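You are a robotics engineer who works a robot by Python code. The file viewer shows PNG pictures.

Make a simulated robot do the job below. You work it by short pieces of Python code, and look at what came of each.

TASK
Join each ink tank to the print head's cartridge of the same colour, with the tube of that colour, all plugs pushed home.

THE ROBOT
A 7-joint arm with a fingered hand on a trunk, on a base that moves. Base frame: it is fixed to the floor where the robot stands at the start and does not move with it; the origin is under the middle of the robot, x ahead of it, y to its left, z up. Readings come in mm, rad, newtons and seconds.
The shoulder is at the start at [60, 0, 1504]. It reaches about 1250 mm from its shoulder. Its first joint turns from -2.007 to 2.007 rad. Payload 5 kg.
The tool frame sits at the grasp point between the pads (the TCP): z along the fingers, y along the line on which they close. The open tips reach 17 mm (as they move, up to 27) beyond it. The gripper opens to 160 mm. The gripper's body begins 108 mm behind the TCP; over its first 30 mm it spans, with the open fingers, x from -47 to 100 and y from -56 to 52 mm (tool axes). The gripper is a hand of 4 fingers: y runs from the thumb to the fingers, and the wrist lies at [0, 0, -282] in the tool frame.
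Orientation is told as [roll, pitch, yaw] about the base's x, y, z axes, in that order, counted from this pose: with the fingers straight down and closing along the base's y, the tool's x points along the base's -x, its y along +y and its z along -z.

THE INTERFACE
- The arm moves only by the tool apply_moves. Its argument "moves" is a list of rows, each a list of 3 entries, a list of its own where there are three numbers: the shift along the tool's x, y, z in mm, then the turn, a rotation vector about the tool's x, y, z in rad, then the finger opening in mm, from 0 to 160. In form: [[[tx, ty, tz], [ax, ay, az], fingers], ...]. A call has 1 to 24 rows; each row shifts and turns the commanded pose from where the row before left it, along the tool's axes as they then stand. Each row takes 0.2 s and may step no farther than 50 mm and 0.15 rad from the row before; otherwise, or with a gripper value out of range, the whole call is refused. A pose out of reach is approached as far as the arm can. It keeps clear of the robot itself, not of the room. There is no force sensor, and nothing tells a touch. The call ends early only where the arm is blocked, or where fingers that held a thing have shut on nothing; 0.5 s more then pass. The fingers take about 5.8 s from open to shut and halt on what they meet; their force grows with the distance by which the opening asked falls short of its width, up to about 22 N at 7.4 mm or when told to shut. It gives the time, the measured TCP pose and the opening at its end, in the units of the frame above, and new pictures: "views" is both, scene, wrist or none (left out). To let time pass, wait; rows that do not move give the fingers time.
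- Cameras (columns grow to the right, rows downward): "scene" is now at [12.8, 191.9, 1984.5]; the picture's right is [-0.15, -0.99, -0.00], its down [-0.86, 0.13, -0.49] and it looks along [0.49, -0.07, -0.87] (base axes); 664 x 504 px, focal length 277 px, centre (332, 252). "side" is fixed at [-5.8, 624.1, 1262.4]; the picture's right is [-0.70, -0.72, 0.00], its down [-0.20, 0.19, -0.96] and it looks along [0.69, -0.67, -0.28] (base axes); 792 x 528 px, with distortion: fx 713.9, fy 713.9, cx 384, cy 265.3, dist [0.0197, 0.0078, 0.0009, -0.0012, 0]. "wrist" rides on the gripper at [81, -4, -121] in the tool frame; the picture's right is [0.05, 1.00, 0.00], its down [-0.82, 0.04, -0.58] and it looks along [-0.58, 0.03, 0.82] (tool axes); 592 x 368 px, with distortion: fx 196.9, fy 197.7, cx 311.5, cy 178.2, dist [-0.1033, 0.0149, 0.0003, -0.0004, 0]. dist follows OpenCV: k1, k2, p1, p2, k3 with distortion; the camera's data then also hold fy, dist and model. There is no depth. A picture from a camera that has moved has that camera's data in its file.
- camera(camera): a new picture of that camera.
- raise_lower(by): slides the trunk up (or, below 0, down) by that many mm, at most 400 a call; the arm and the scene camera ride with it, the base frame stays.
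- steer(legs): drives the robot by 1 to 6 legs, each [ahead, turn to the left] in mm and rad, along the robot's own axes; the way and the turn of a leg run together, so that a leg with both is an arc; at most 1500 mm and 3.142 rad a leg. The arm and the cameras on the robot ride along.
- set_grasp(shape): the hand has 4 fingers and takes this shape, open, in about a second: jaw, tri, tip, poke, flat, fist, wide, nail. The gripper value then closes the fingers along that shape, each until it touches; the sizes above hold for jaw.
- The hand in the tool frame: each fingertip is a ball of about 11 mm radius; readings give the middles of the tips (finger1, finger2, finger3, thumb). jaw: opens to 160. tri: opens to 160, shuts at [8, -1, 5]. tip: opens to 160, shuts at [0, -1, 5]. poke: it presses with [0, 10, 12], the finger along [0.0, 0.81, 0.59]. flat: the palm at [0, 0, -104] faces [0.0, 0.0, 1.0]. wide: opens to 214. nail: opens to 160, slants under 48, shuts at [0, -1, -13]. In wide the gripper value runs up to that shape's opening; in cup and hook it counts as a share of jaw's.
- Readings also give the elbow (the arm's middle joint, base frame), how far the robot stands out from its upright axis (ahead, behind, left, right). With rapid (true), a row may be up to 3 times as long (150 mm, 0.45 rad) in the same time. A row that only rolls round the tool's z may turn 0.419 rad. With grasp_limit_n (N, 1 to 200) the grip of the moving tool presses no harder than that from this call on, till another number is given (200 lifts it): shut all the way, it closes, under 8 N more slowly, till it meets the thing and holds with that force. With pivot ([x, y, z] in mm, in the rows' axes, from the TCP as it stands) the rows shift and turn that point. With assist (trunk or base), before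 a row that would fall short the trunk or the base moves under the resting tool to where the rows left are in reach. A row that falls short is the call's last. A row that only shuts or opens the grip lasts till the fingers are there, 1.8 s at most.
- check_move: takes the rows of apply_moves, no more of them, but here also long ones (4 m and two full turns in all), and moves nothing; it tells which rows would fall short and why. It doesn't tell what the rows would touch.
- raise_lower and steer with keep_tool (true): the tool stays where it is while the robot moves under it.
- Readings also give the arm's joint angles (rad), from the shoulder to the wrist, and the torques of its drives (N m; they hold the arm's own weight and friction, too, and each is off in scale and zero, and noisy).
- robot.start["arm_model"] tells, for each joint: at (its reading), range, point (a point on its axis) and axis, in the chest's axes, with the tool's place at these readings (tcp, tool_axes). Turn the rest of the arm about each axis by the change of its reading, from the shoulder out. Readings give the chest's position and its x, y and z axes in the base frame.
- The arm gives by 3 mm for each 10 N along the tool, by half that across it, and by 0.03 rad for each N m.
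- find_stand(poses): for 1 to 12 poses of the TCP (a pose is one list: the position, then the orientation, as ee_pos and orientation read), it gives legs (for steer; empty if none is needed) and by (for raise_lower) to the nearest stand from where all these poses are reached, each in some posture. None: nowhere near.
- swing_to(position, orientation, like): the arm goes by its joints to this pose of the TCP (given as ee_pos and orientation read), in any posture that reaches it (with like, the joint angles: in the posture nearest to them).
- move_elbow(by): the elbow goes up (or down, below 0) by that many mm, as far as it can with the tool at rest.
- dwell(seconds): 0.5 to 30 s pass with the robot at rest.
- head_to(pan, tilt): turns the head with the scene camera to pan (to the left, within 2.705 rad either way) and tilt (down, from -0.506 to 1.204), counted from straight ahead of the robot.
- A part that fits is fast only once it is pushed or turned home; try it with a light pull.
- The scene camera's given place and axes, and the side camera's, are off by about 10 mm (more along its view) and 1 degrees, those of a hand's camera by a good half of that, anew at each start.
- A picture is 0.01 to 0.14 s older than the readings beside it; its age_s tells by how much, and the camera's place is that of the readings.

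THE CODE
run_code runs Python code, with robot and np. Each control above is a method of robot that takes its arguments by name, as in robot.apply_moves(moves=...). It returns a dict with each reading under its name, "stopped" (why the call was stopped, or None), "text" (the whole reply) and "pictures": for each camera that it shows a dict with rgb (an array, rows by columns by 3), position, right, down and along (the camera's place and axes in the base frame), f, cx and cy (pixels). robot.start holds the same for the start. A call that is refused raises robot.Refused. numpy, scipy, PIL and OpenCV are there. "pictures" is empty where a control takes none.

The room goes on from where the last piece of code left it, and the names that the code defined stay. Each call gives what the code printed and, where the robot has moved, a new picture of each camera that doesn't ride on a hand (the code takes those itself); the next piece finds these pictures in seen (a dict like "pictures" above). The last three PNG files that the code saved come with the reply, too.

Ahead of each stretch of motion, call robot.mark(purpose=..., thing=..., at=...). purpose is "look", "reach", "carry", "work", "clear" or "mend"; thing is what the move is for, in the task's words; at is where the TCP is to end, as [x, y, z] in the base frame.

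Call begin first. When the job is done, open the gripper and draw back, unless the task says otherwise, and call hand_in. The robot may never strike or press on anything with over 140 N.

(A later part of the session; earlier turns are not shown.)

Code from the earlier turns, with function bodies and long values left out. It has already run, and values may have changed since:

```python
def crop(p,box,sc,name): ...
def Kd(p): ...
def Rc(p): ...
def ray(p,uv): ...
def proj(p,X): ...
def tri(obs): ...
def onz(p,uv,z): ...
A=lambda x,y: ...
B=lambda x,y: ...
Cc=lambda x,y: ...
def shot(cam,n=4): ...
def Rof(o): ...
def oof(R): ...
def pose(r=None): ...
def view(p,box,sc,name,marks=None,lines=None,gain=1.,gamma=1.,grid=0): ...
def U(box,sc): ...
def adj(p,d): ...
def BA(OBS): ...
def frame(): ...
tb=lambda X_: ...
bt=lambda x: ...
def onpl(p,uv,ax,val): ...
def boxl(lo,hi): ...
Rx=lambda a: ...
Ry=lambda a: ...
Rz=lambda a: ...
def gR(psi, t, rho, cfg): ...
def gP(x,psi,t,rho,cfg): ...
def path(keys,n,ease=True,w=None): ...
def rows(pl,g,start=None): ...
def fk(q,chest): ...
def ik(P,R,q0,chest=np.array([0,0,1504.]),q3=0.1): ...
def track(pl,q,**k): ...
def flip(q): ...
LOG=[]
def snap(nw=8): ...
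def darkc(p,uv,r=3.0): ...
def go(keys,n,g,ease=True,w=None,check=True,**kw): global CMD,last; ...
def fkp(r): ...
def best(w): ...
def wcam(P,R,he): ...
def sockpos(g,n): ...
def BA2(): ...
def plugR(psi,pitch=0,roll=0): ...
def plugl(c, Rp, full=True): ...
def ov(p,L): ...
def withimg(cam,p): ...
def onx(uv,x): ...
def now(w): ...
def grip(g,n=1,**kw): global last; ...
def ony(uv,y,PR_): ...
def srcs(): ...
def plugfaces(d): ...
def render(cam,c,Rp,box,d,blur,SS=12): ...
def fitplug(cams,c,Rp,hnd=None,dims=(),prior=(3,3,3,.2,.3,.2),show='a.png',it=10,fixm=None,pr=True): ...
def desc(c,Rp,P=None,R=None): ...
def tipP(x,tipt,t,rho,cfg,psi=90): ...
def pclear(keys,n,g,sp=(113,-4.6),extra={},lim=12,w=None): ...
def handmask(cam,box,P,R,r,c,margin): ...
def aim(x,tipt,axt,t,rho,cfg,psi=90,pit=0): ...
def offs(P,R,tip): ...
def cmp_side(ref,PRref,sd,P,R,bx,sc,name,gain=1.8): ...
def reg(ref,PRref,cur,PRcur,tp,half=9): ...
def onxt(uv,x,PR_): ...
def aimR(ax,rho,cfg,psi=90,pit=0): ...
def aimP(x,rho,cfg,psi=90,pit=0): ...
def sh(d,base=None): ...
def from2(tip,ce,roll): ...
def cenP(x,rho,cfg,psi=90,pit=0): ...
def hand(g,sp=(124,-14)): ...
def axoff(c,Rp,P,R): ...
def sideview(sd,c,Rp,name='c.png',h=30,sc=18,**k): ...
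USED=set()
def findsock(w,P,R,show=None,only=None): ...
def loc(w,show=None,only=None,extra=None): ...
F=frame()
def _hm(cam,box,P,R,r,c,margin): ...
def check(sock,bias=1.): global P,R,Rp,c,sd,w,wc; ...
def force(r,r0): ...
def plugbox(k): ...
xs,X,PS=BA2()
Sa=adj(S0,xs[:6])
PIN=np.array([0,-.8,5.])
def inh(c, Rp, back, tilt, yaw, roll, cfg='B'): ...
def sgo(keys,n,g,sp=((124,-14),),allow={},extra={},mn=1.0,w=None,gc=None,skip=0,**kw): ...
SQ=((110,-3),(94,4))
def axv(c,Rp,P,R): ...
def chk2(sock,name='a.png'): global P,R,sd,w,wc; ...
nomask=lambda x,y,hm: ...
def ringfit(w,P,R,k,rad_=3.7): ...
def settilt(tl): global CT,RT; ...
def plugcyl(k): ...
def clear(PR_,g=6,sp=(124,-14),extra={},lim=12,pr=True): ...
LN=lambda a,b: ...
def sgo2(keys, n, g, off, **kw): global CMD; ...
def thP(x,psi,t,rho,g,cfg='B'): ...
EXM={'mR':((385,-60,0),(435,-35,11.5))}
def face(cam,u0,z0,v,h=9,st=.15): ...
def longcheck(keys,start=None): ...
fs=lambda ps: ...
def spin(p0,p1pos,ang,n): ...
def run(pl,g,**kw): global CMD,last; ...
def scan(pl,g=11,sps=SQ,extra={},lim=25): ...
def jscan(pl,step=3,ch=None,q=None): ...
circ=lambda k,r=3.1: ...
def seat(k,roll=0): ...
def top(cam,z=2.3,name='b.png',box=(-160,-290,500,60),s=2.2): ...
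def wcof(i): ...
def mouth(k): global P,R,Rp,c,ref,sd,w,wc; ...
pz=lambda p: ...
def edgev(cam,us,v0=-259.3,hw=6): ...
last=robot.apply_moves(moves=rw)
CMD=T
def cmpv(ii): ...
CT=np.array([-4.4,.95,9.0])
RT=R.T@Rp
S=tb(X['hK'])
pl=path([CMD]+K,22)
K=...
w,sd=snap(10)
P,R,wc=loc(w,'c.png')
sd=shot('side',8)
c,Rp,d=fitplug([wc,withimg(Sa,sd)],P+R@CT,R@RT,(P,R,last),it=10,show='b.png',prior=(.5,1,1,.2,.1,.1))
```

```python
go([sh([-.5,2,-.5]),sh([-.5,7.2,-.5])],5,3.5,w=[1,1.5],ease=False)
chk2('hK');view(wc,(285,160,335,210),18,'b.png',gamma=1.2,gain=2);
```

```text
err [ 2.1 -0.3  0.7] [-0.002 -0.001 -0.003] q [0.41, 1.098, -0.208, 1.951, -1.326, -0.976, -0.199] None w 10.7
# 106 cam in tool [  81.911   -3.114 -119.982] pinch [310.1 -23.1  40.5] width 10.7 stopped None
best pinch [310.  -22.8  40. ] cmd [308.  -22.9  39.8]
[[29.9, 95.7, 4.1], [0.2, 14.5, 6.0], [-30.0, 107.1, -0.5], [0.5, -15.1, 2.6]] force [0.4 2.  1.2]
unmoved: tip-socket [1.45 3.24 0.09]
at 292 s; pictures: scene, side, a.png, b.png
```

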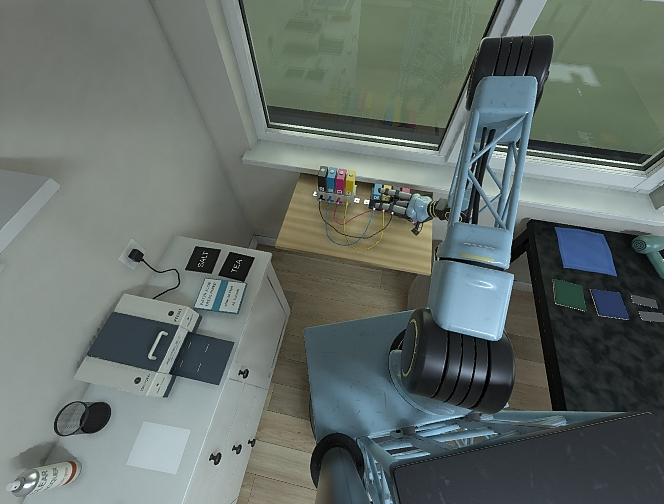

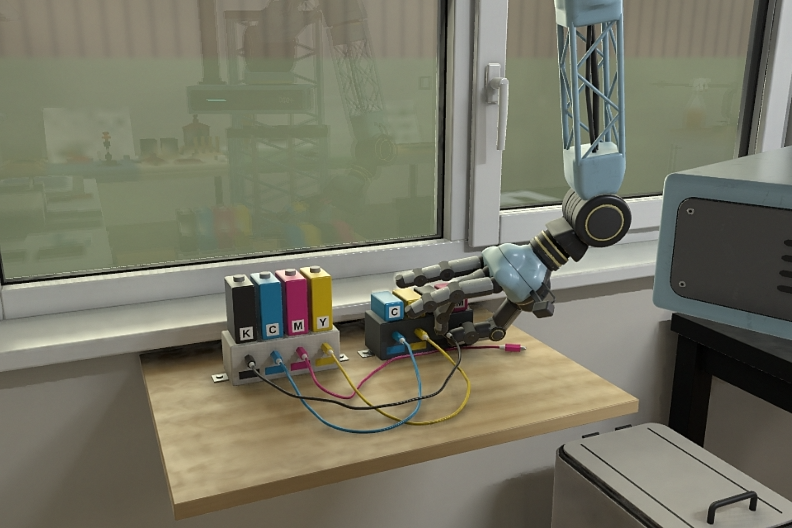

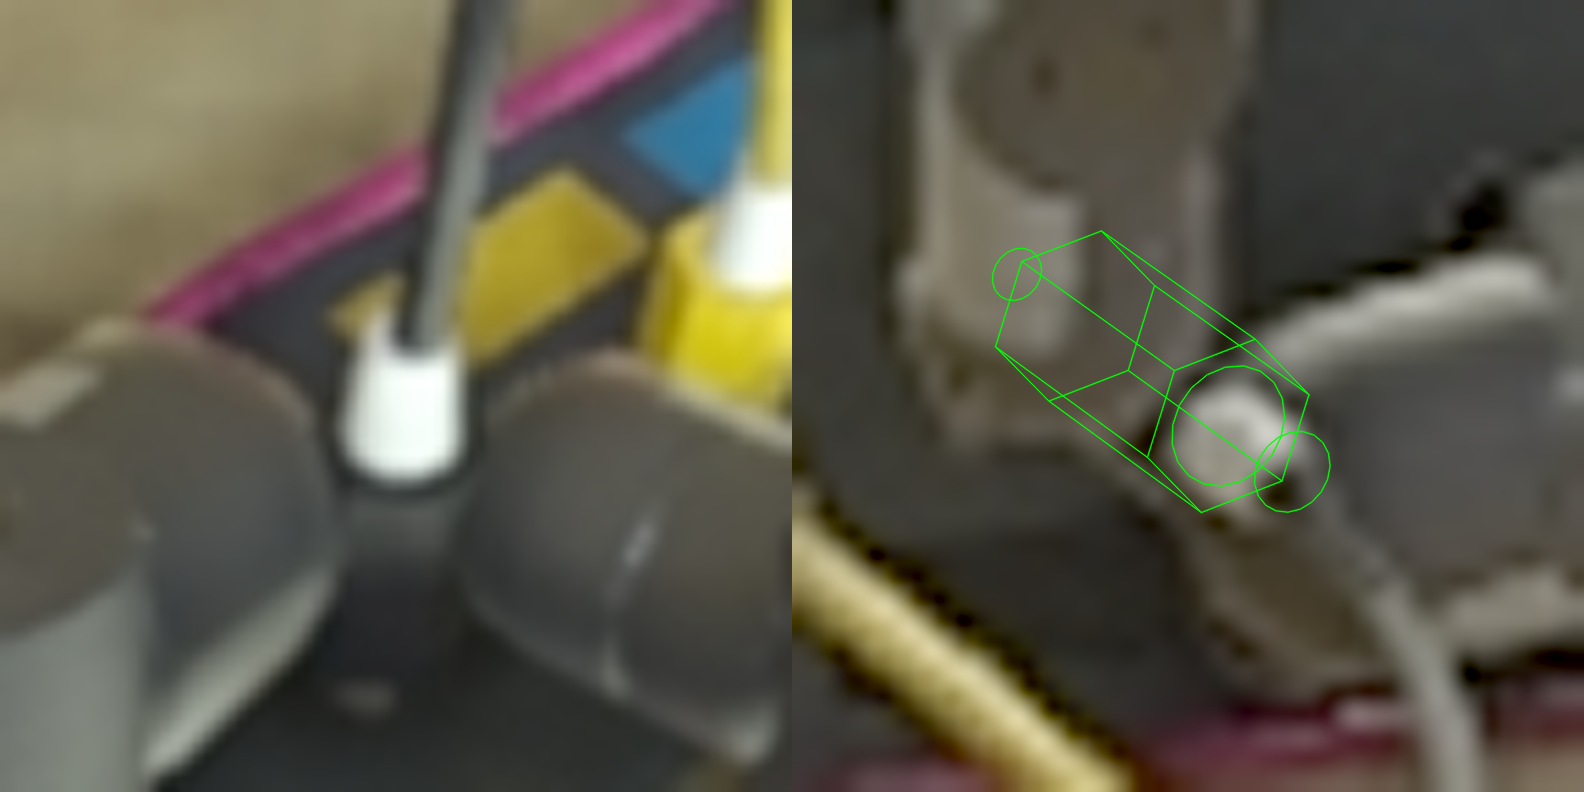

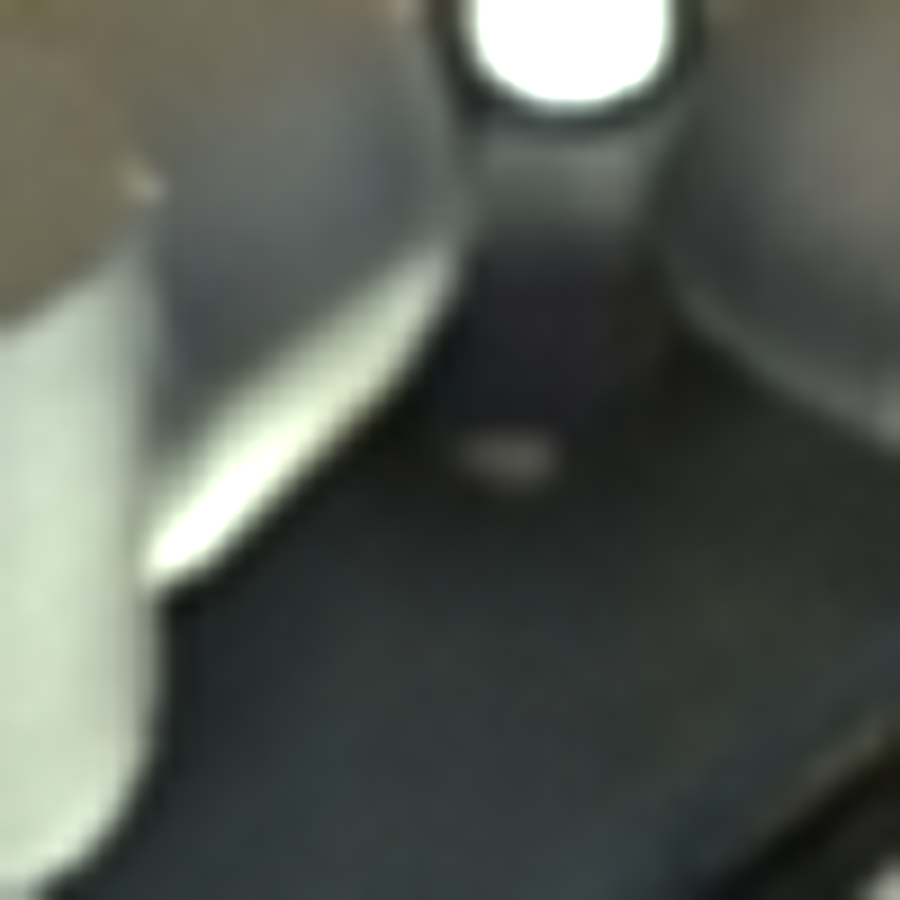

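```python
clear(sh([0,6.2,0],(P,R)),5.8,SQ[1])
go([sh([-.2,10.4,-.3])],6,0,ease=False)
chk2('hK');view(wc,(285,160,335,210),18,'b.png',gamma=1.2,gain=2);
```

```text
{'f2-headbase': 5.9, 'th-headbase': 3.3, 'f3-carts': 8.8}
err [ 1.3 -2.2 -0.1] [-0.     0.005  0.001] q [0.408, 1.1, -0.208, 1.93, -1.34, -0.97, -0.175] None w 10.0
# 107 cam in tool [  83.23    -4.122 -122.01 ] pinch [309.1 -14.8  39.4] width 10.0 stopped None
best pinch [309.8 -15.5  39.5] cmd [307.8 -12.5  39.5]
[[29.9, 95.7, 4.1], [0.2, 14.5, 6.0], [-29.6, 96.3, 4.4], [-0.5, -13.9, 3.2]] force [0.6 9.9 1.8]
unmoved: tip-socket [ 1.25 10.58 -0.53]
at 294 s; pictures: scene, side, a.png, b.png
```

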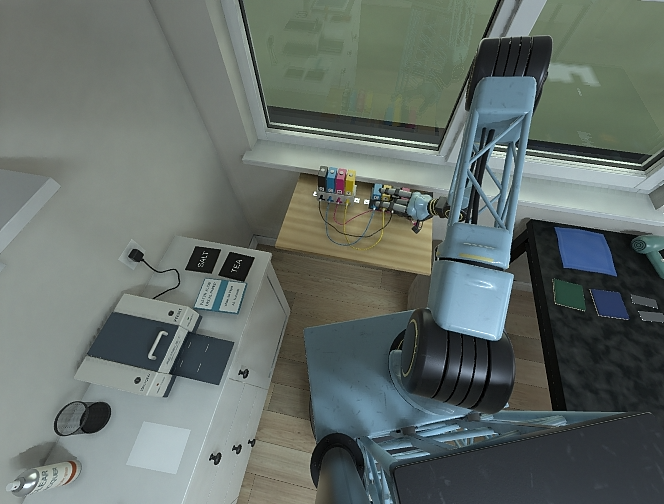

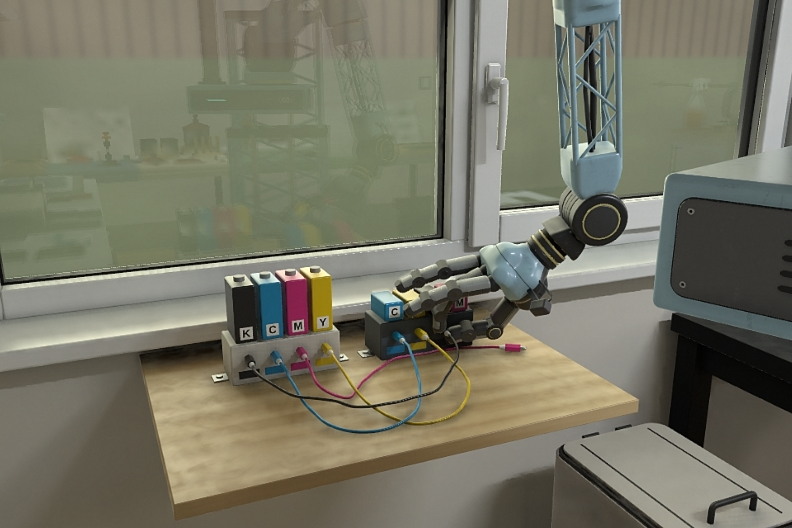

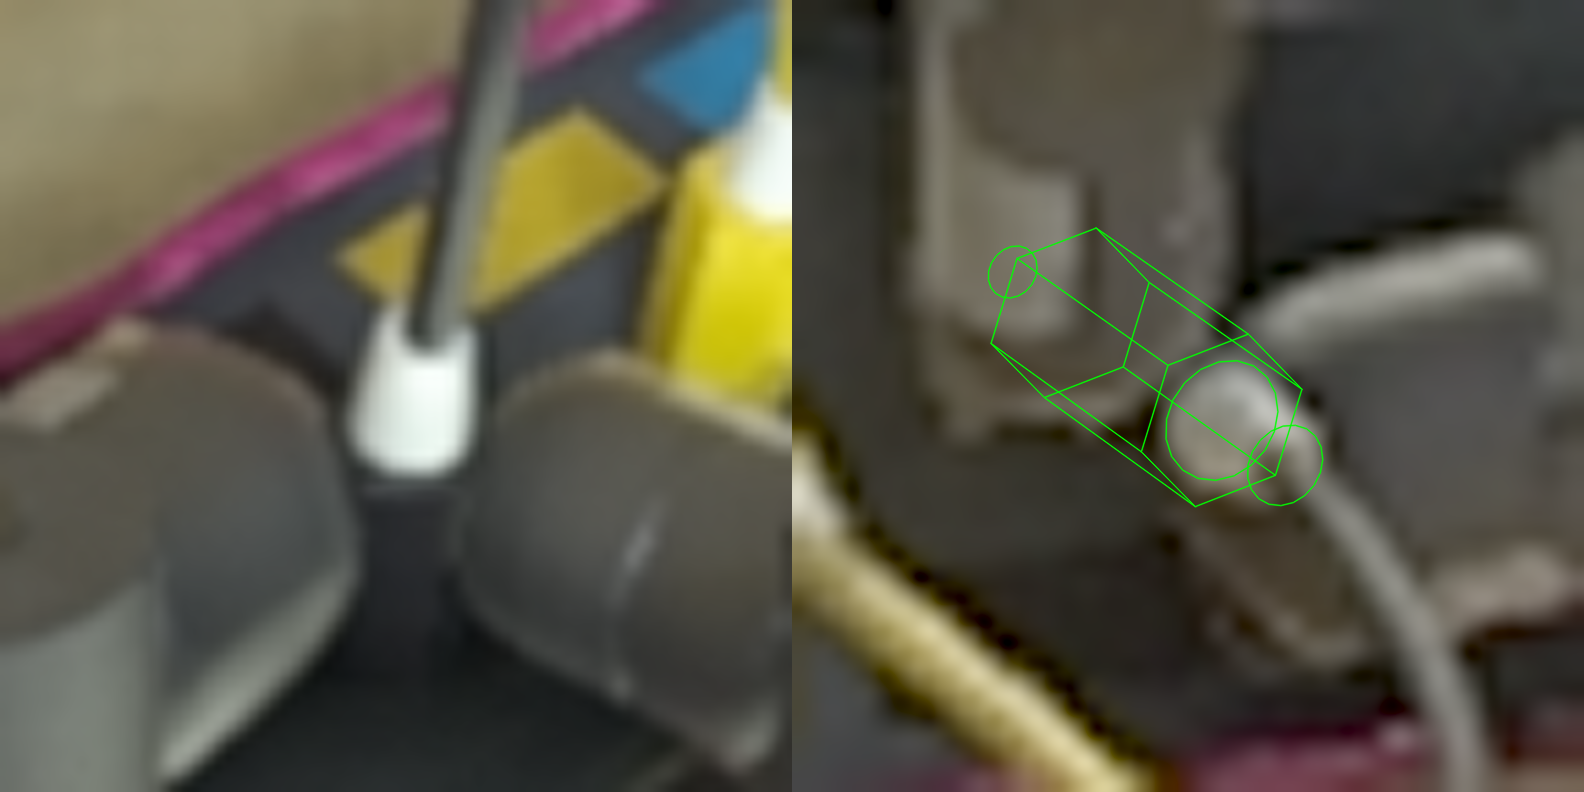

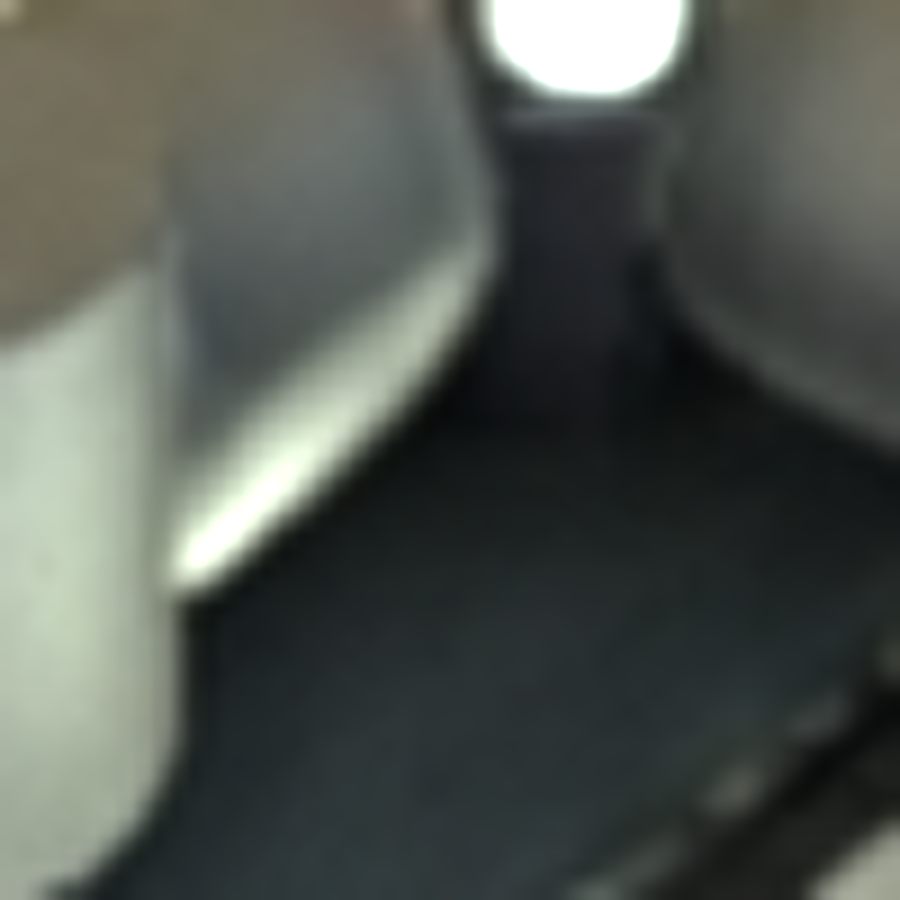

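```python
go([sh([0,-7,0])],4,0,ease=False)
chk2('hK');view(wc,(285,160,335,210),18,'b.png',gamma=1.2,gain=2);
```

```text
err [1.  2.9 0.4] [ 0.001 -0.004  0.001] q [0.408, 1.098, -0.206, 1.939, -1.328, -0.972, -0.188] None w 9.7
# 108 cam in tool [  82.462   -4.201 -121.775] pinch [308.8 -16.5  39.9] width 9.7 stopped None
best pinch [309.  -16.5  40.4] cmd [307.8 -19.5  39.5]
[[30.4, 94.6, 4.8], [0.2, 14.5, 6.0], [-30.2, 93.8, 4.5], [-0.2, -15.1, 3.1]] force [-1.4 -3.5 -0.8]
unmoved: tip-socket [0.57 9.61 0.51]
at 295 s; pictures: scene, side, a.png, b.png
```

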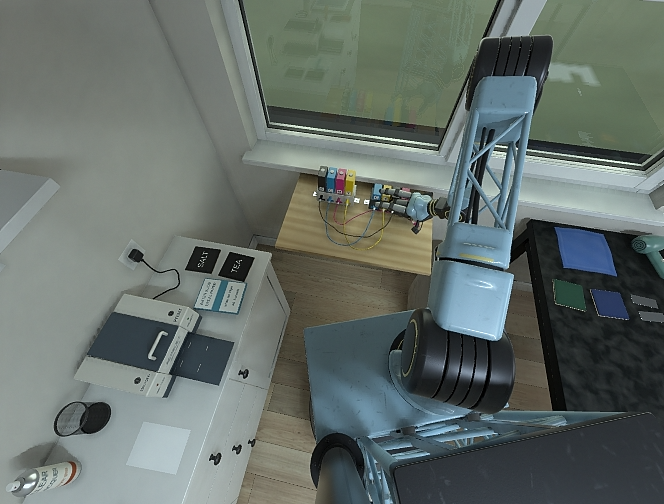

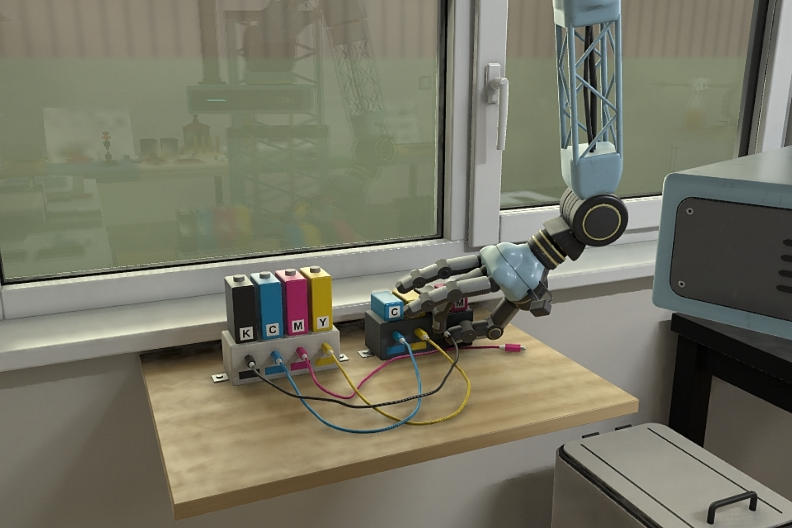

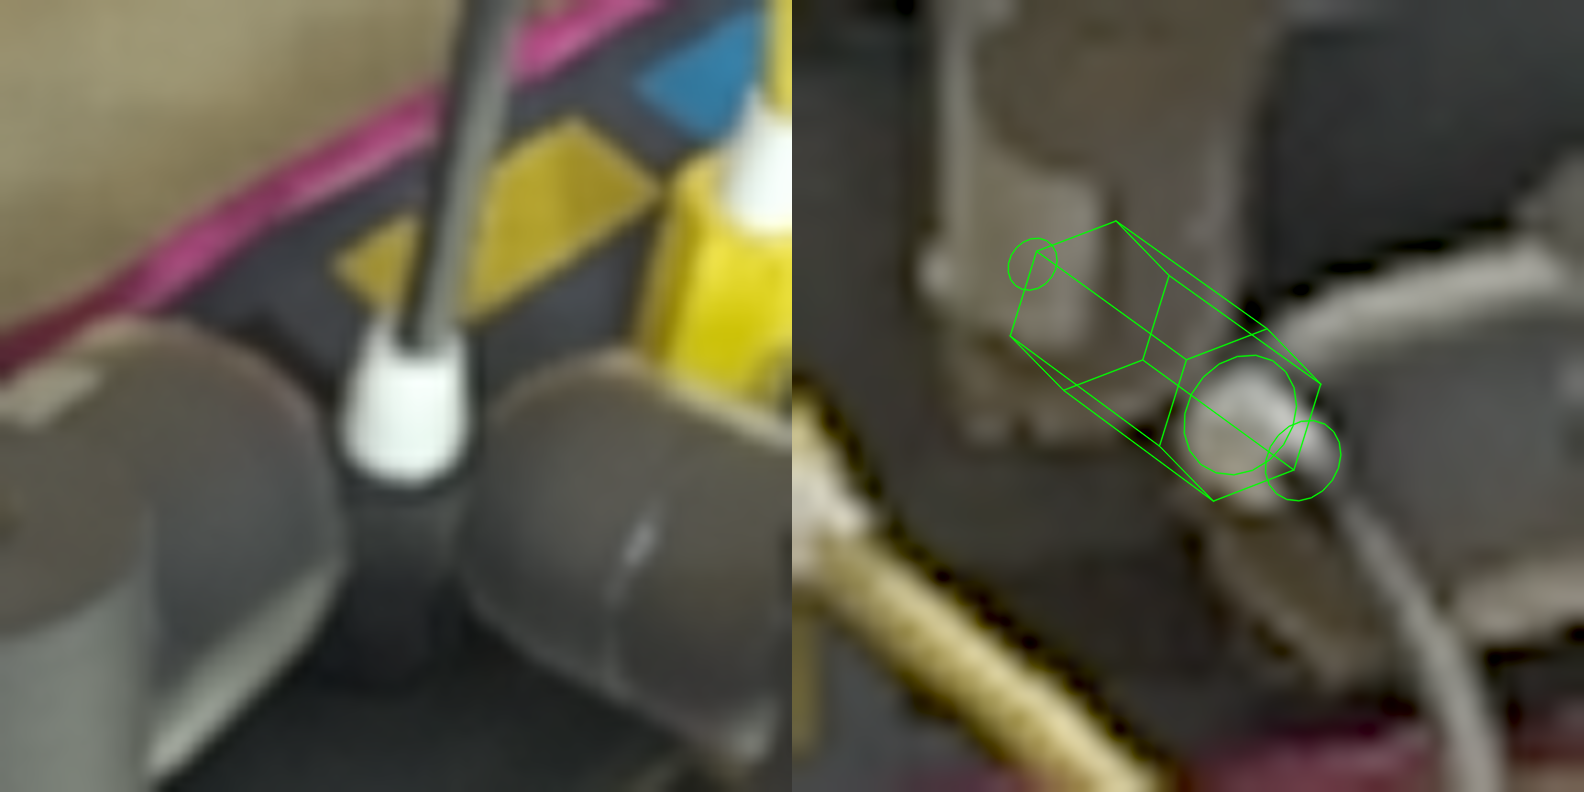

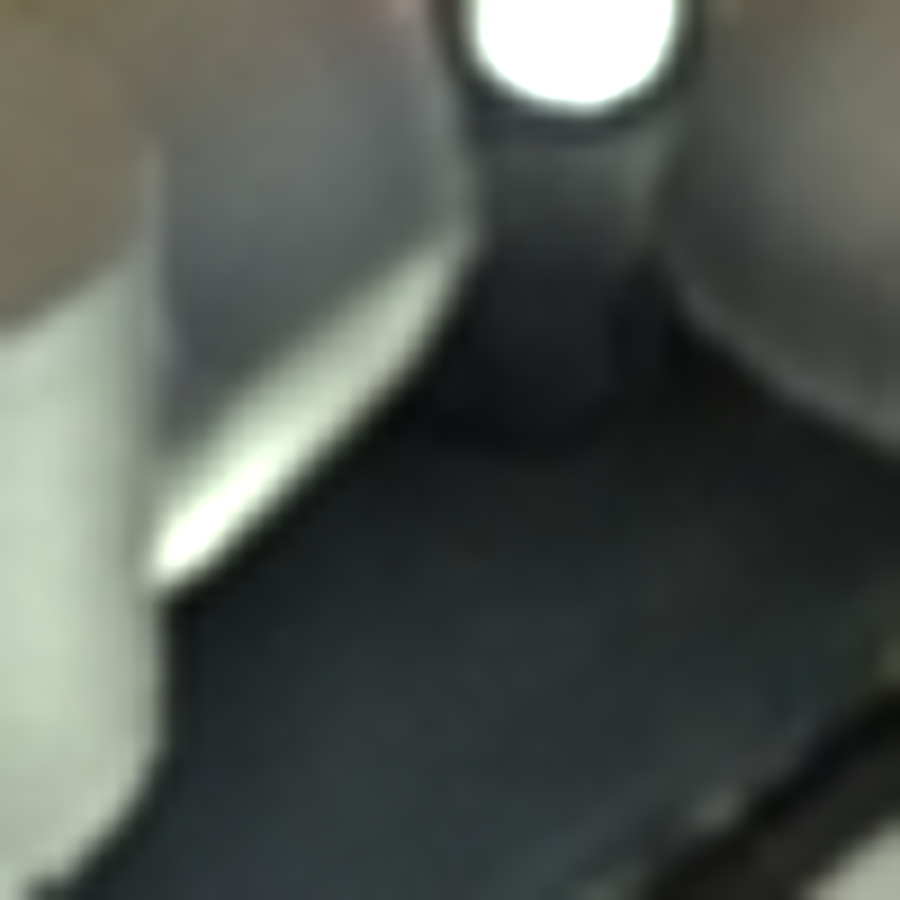

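```python
sd=shot('side',8)
cMR,RMR,_=fitplug([withimg(Sa,sd)],bt([413,-47,5.7]),plugR(-25,0,0),None,it=14,show='c.png',prior=(4,4,.05,.3,.02,.2));desc(cMR,RMR)
USED.add('hK');plugcyl('hK')
x0=tb(cMR-22.5*RMR[:,0]);print(x0)
rel=sh([.5,1.8,.4]);up=(rel[0]-42*rel[1][:,2]+F@[0,-6,0],rel[1])
T0=gP([x0[0],x0[1],34],-27,-6,2,'A')
K=[up,gP([385,-72,100],50,10,24,'A'),gP([400,-55,80],0,-3,8,'A'),T0]
pl=path([rel]+K,24);scan(pl[2:],20,((124,-14),),EXM,lim=30);jscan(pl);print(max(np.linalg.norm(r[1]) for r in rows(pl,5,rel)))
scan([gP([x0[0],x0[1],13.8],-27,-6,1,'A')],4.5,((124,-14),),lim=40)
print(robot.check_move(moves=rows(pl,20,CMD))['text'])
```

```text
cost 497.8 999 px [331] dx [ 0.351  0.695  0.007  0.069  0.007 -0.082] sd [0.082 0.159 0.048 0.019 0.008 0.016]
plug [413.61 -46.52   5.71] tip [431.85 -56.92   5.5 ] psi -29.7 pitch -0.6 roll 3.9
[394.07  -35.369   5.933]
{'f1-carts': (16.3, 16), 'f2-mR': (18.4, 21), 'th-mR': (9.7, 21), 'f2-headbase': (28.2, 21), 'f2-table': (22.8, 21), 'th-table': (21.2, 21), 'f1-sill': (27.6, 21)}
2 [ 0.73  0.99  0.1   2.05 -1.43 -0.69 -0.24] 0.0 [ 525. -249.  729.] [ 517. -151.  277.]
5 [ 0.7   0.88  0.1   2.18 -1.14 -0.53 -0.25] 0.0 [ 501. -272.  777.] [ 490. -182.  323.]
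8 [ 0.62  0.8   0.1   2.23 -0.76 -0.35 -0.31] 0.0 [ 464. -284.  807.] [ 449. -186.  355.]
11 [ 0.57  0.79  0.1   2.19 -0.62 -0.2  -0.12] 0.0 [ 446. -285.  812.] [ 430. -165.  366.]
14 [ 0.55  0.8   0.1   2.12 -0.99 -0.05  0.55] 0.0 [ 437. -279.  807.] [ 421. -134.  368.]
17 [ 0.53  0.83  0.1   2.04 -3.18 -0.13  3.03] 0.0 [ 431. -269.  795.] [415. -99. 365.]
20 [ 0.53  0.89  0.1   1.96 -3.17 -0.19  3.32] 0.0 [ 432. -253.  773.] [416. -76. 345.]
23 [ 0.52  0.95  0.1   1.9  -3.12 -0.23  3.5 ] 0.0 [ 434. -236.  746.] [417. -57. 319.]
0.09908331063852763
{'f2-headbase': (28.5, 0), 'th-headbase': (39.1, 0), 'f1-headbase': (34.1, 0), 'f1-carts': (30.5, 0), 'f2-table': (2.1, 0), 'th-table': (1.5, 0), 'f1-table': (27.0, 0), 'f3-table': (20.7, 0), 'f1-sill': (26.7, 0), 'f2-tab4': (30.4, 0)}
every row is in reach
fingertips at the last pose, as now bent (base frame): [[724.0, -298.0, 856.0], [649.0, -260.0, 849.0], [680.0, -338.0, 849.0], [629.0, -237.0, 851.0]]
at 295 s; pictures: scene, side, c.png
```

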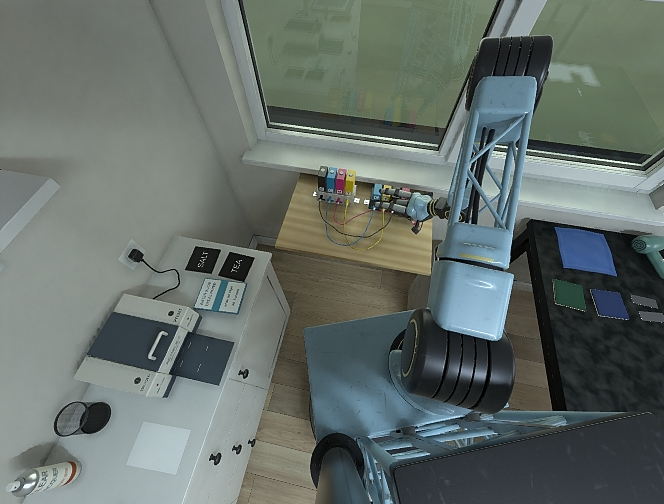

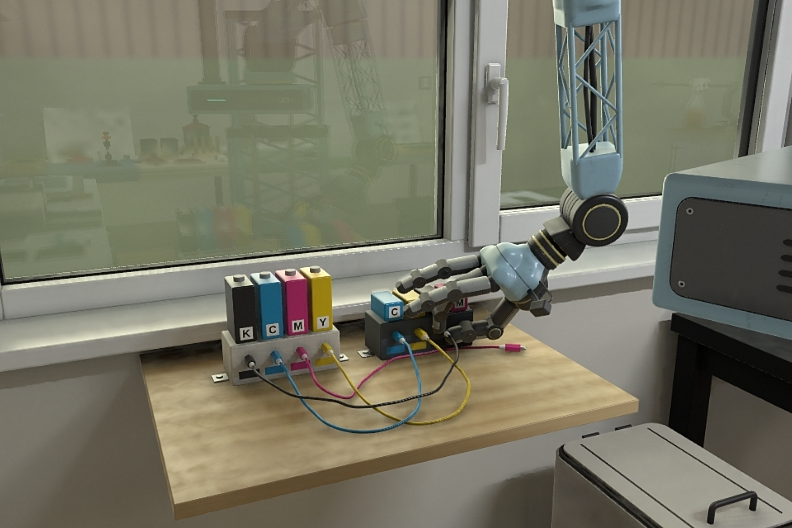

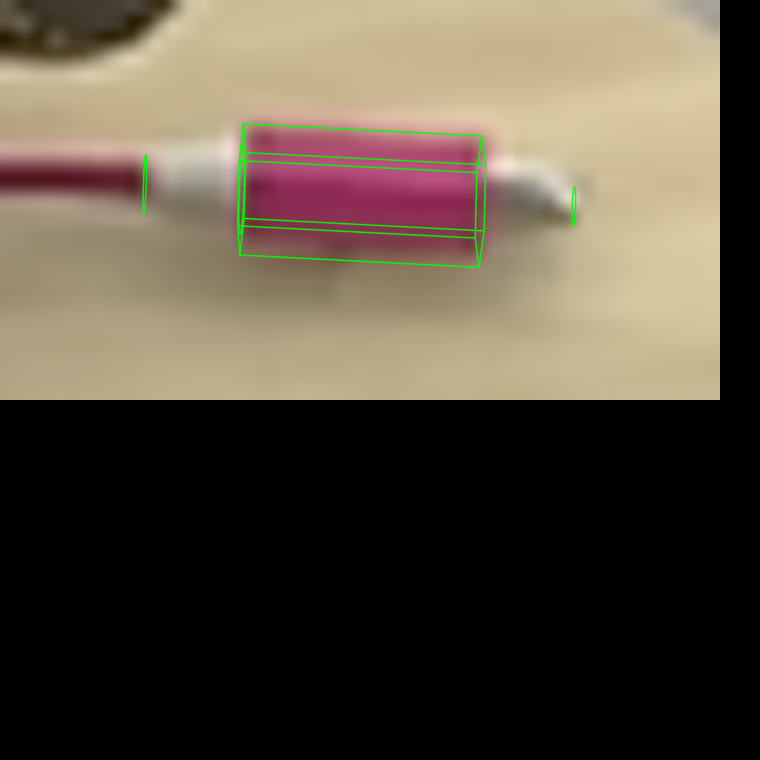

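```python
robot.mark(purpose='clear',thing='black tube, plug in the print head',at=up[0].tolist())
go([rel],2,18,ease=False)
w,sd=snap(4);P,R,wc=now(w);view(wc,(262,105,392,200),8,'c.png',gamma=.7)
robot.mark(purpose='reach',thing='magenta tube, plug for the print head',at=T0[0].tolist())
sgo(K,24,[18]*8+[4.5]*16,extra=EXM,mn=2.5)
w,sd=snap(8);P,R,wc=now(w);print(last['fingertips'],tb(np.array(last['elbow'])));sd=shot('side',8)
c,Rp,d=fitplug([wc,withimg(Sa,sd)],cMR,RMR,(P,R,last),it=10,show='a.png',prior=(4,4,.3,.1,.02,.2));desc(c,Rp,P,R)
EDG=[LN([481.4,-150,0],[481.4,20,0])]
view(wc,(0,0,592,368),2.6,'b.png',gamma=.8,lines=ov(wc,EDG));
```

```text
err [ 0.6  0.9 -0.1] [-0.001 -0.002 -0.001] q [0.408, 1.1, -0.206, 1.937, -1.332, -0.972, -0.185] None w 13.7
# 109 cam in tool [  82.857   -3.943 -121.363] pinch [308.9 -16.7  39.8] width 13.7 stopped None
best pinch [308.8 -17.   39.8] cmd [308.3 -17.7  39.9]
{'th-headbase': (7.6, 0), 'f2-plughK': (3.2, 0), 'th-plughK': (5.7, 0), 'th-mR': (10.0, 23)}
err [-0.1  2.6 -0. ] [ 0.001 -0.005  0.   ] q [0.73, 0.991, 0.358, 1.89, -0.766, 0.307, 1.035] None w 4.2
# 110 cam in tool [  79.224   -6.084 -119.16 ] pinch [394.  -32.8  34. ] width 4.2 stopped None
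best pinch [394.7 -34.2  33.7] cmd [394.1 -35.4  34. ]
[[29.9, 124.4, -15.2], [0.1, 11.9, 6.4], [-29.6, 125.6, -14.2], [0.2, -14.9, 3.9]] [ 514.516 -243.878  727.783]
cost 826.4 1887 px [297, 330] dx [ 0.288  0.43  -0.276 -0.078 -0.011 -0.025] sd [0.047 0.054 0.054 0.015 0.003 0.004]
plug [414.08 -46.27   5.46] tip [432.06 -57.13   5.46] psi -31.1 pitch -0.0 roll -0.5
  in tool [-25.52  -3.74  30.72] tip [-46.35  -5.25  28.56] tilt -5.9 yaw -4.1
at 301 s; pictures: scene, side, c.png, a.png, b.png
```

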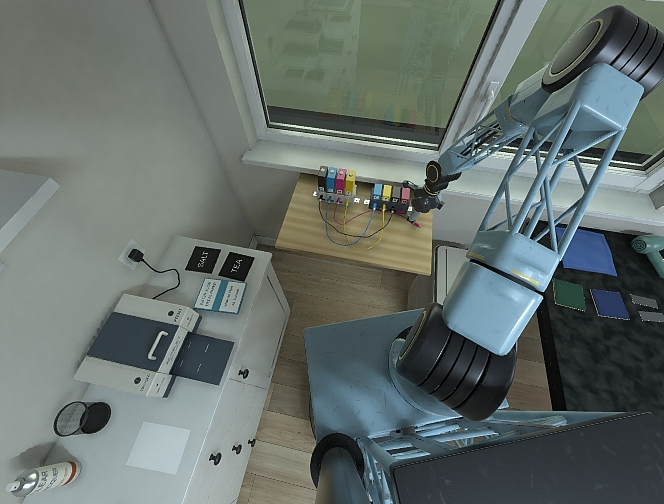

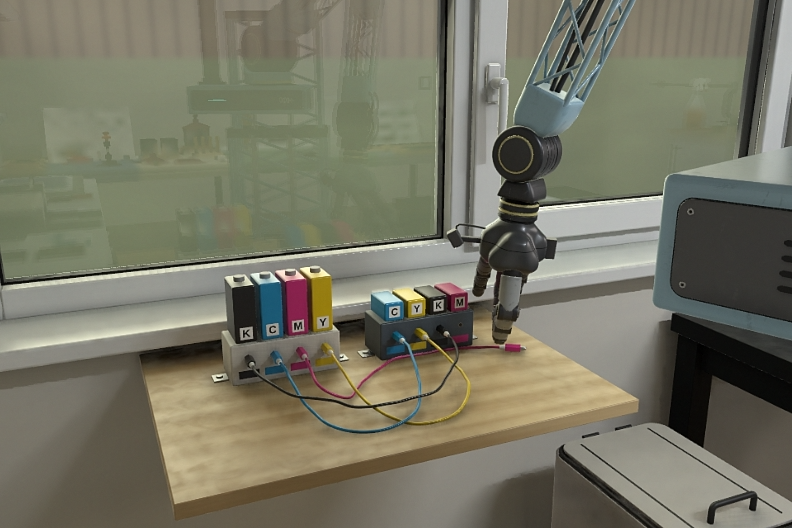

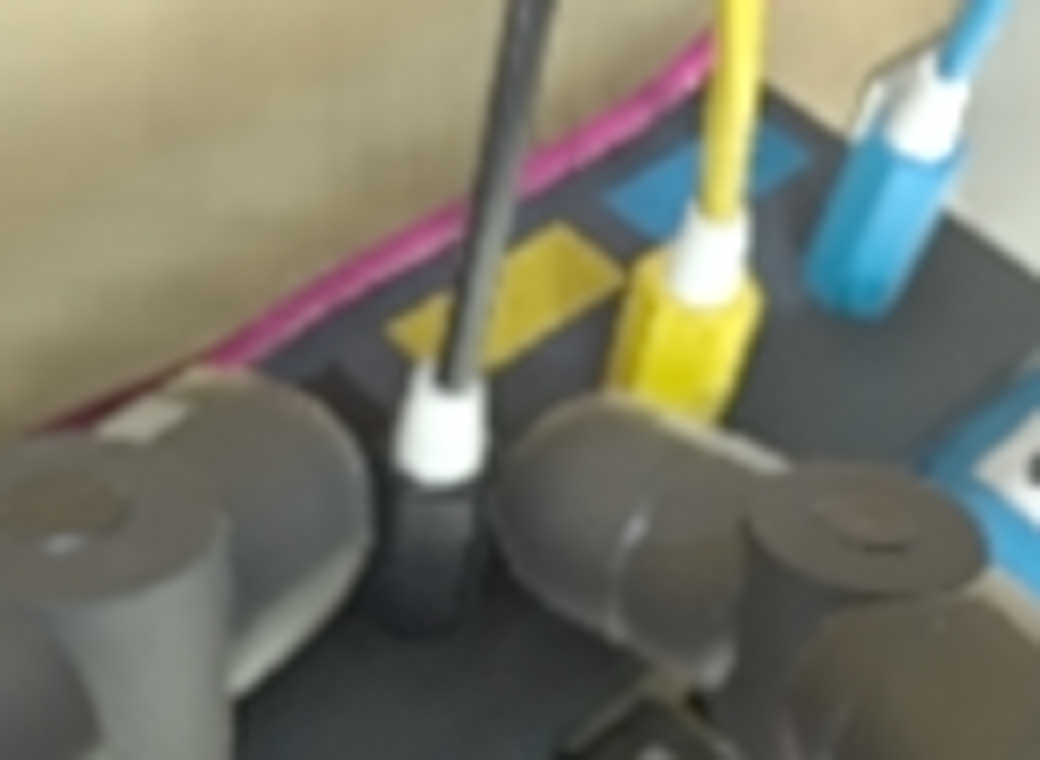

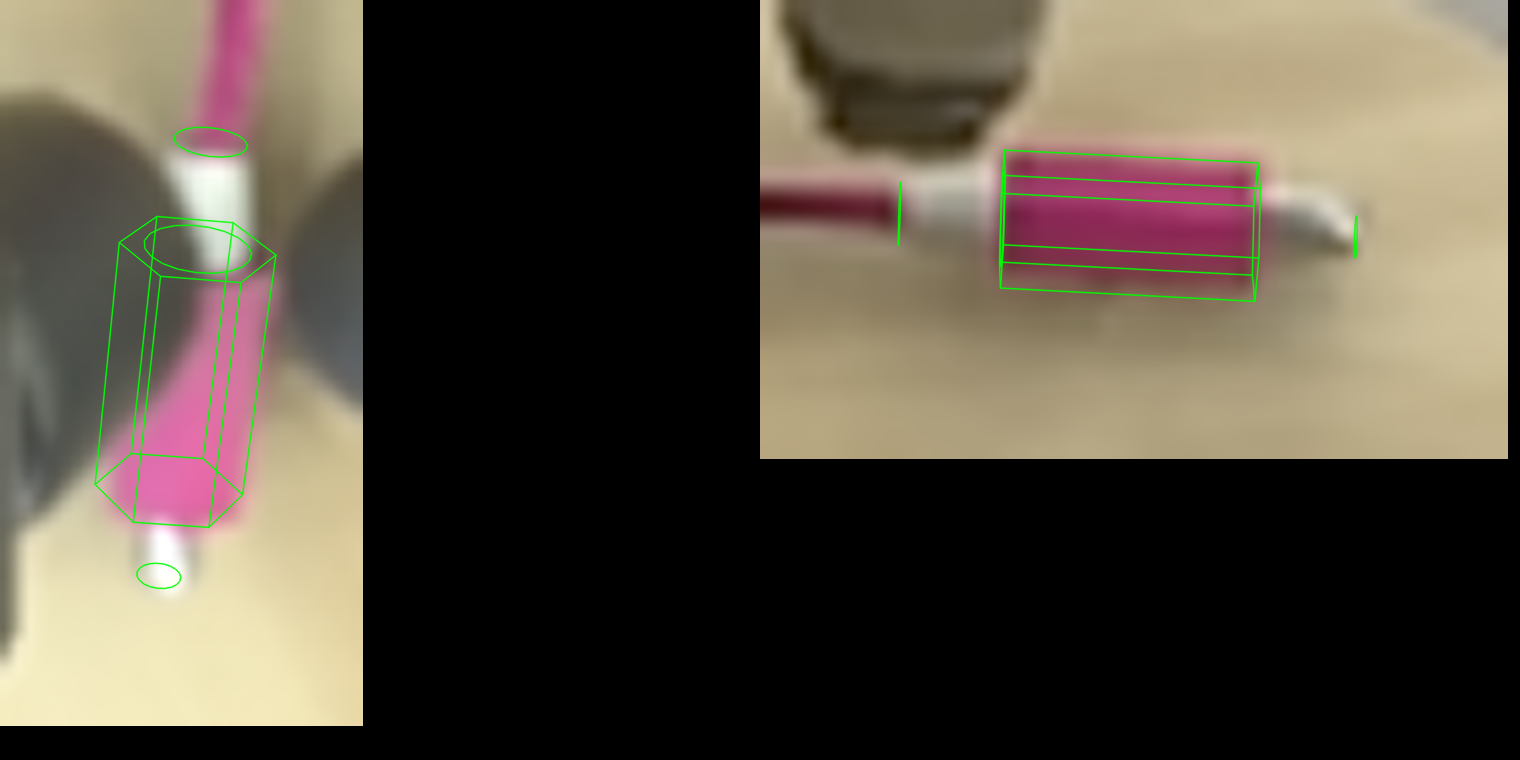

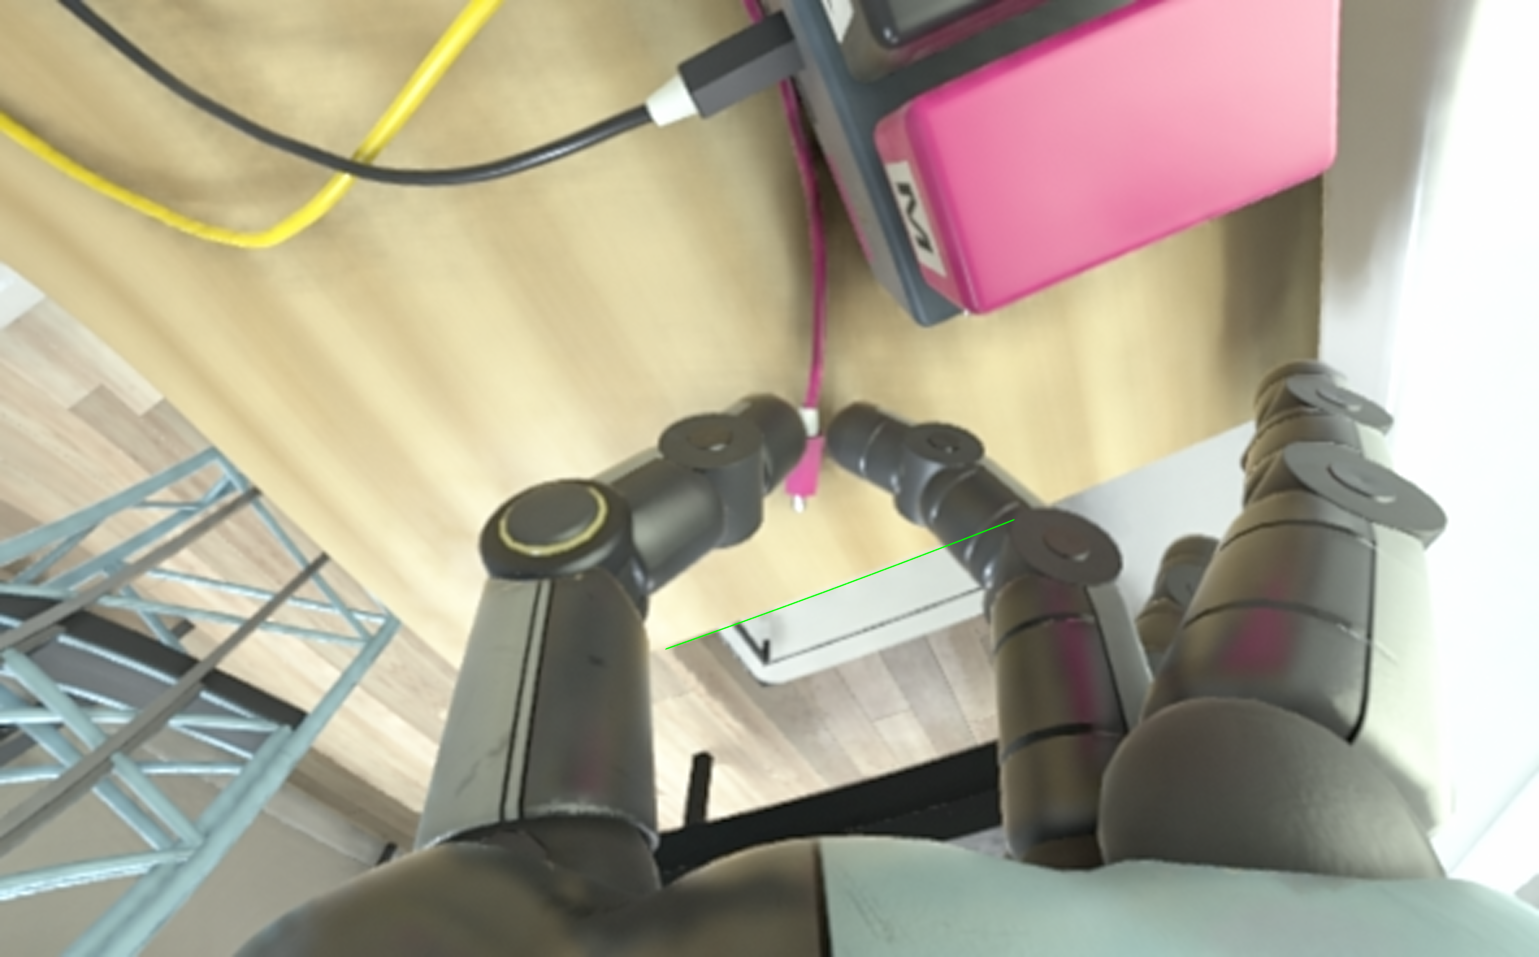

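```python
view(wc,(235,0,330,65),10,'c.png',gamma=.7,lines=ov(wc,plugl(*seat('hK',55))))
OFF=offs(P,R,PIN);print(OFF);ref=dict(w['r']);OFF=np.array([-.6,-1.1,-.3])
PT=[([394.6,-34.7,21],-28,-6,1.5),([394.9,-34.8,13.9],-29,-6,1.5),([403,-39.7,13.9],-29,-5,1.5),([430,-55,13.9],-24,-1,1.5),([462,-69,13.9],-16,4,1.5)]
K=[gP(np.array(x)+OFF,ps,t,rho,'A') for x,ps,t,rho in PT]
robot.mark(purpose='carry',thing='magenta tube, plug for the print head',at=gP([488,-77,12],-10,8,2,'A')[0].tolist())
sgo2(K,20,4.5,OFF,mn=.5,w=[2.5,2,2,5,6])
w,sd=snap(8);P,R,wc=now(w);print(last['fingertips'],force(last,ref));sd=shot('side',8)
c,Rp,d=fitplug([wc,withimg(Sa,sd)],bt([478.5,-74,5.7]),plugR(-18,0,0),(P,R,last),it=14,show='a.png',prior=(4,4,.5,.3,.03,.2));desc(c,Rp,P,R)
top(withimg(Sa,sd))
```

```text
[-0.581 -1.168  0.287]
{'f2-table': (2.3, 5), 'th-table': (1.5, 5)}
err [1.1 1.1 1.4] [ 0.002  0.001 -0.003] q [0.691, 0.995, 0.25, 1.908, -0.888, 0.363, 0.942] None w 4.5
# 111 cam in tool [  81.293   -6.126 -119.069] pinch [462.5 -69.   15. ] width 4.5 stopped None
best pinch [462.1 -70.2  14.2] cmd [461.4 -70.1  13.6]
[[29.9, 124.4, -15.2], [-0.1, 12.7, 6.6], [-29.6, 125.6, -14.2], [0.0, -14.2, 4.5]] [ 0.3 -1.7  1.3]
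cost 715.6 1551 px [383, 132] dx [ 0.954  0.026  0.903 -0.195  0.004  0.09 ] sd [0.075 0.054 0.084 0.01  0.005 0.004]
plug [479.42 -74.27   6.6 ] tip [499.88 -78.95   6.34] psi -12.9 pitch -0.7 roll -11.1
  in tool [-17.2   -0.19  13.82] tip [-38.1    0.87  15.55] tilt 4.7 yaw 2.9
at 306 s; pictures: scene, side, c.png, a.png, b.png
```

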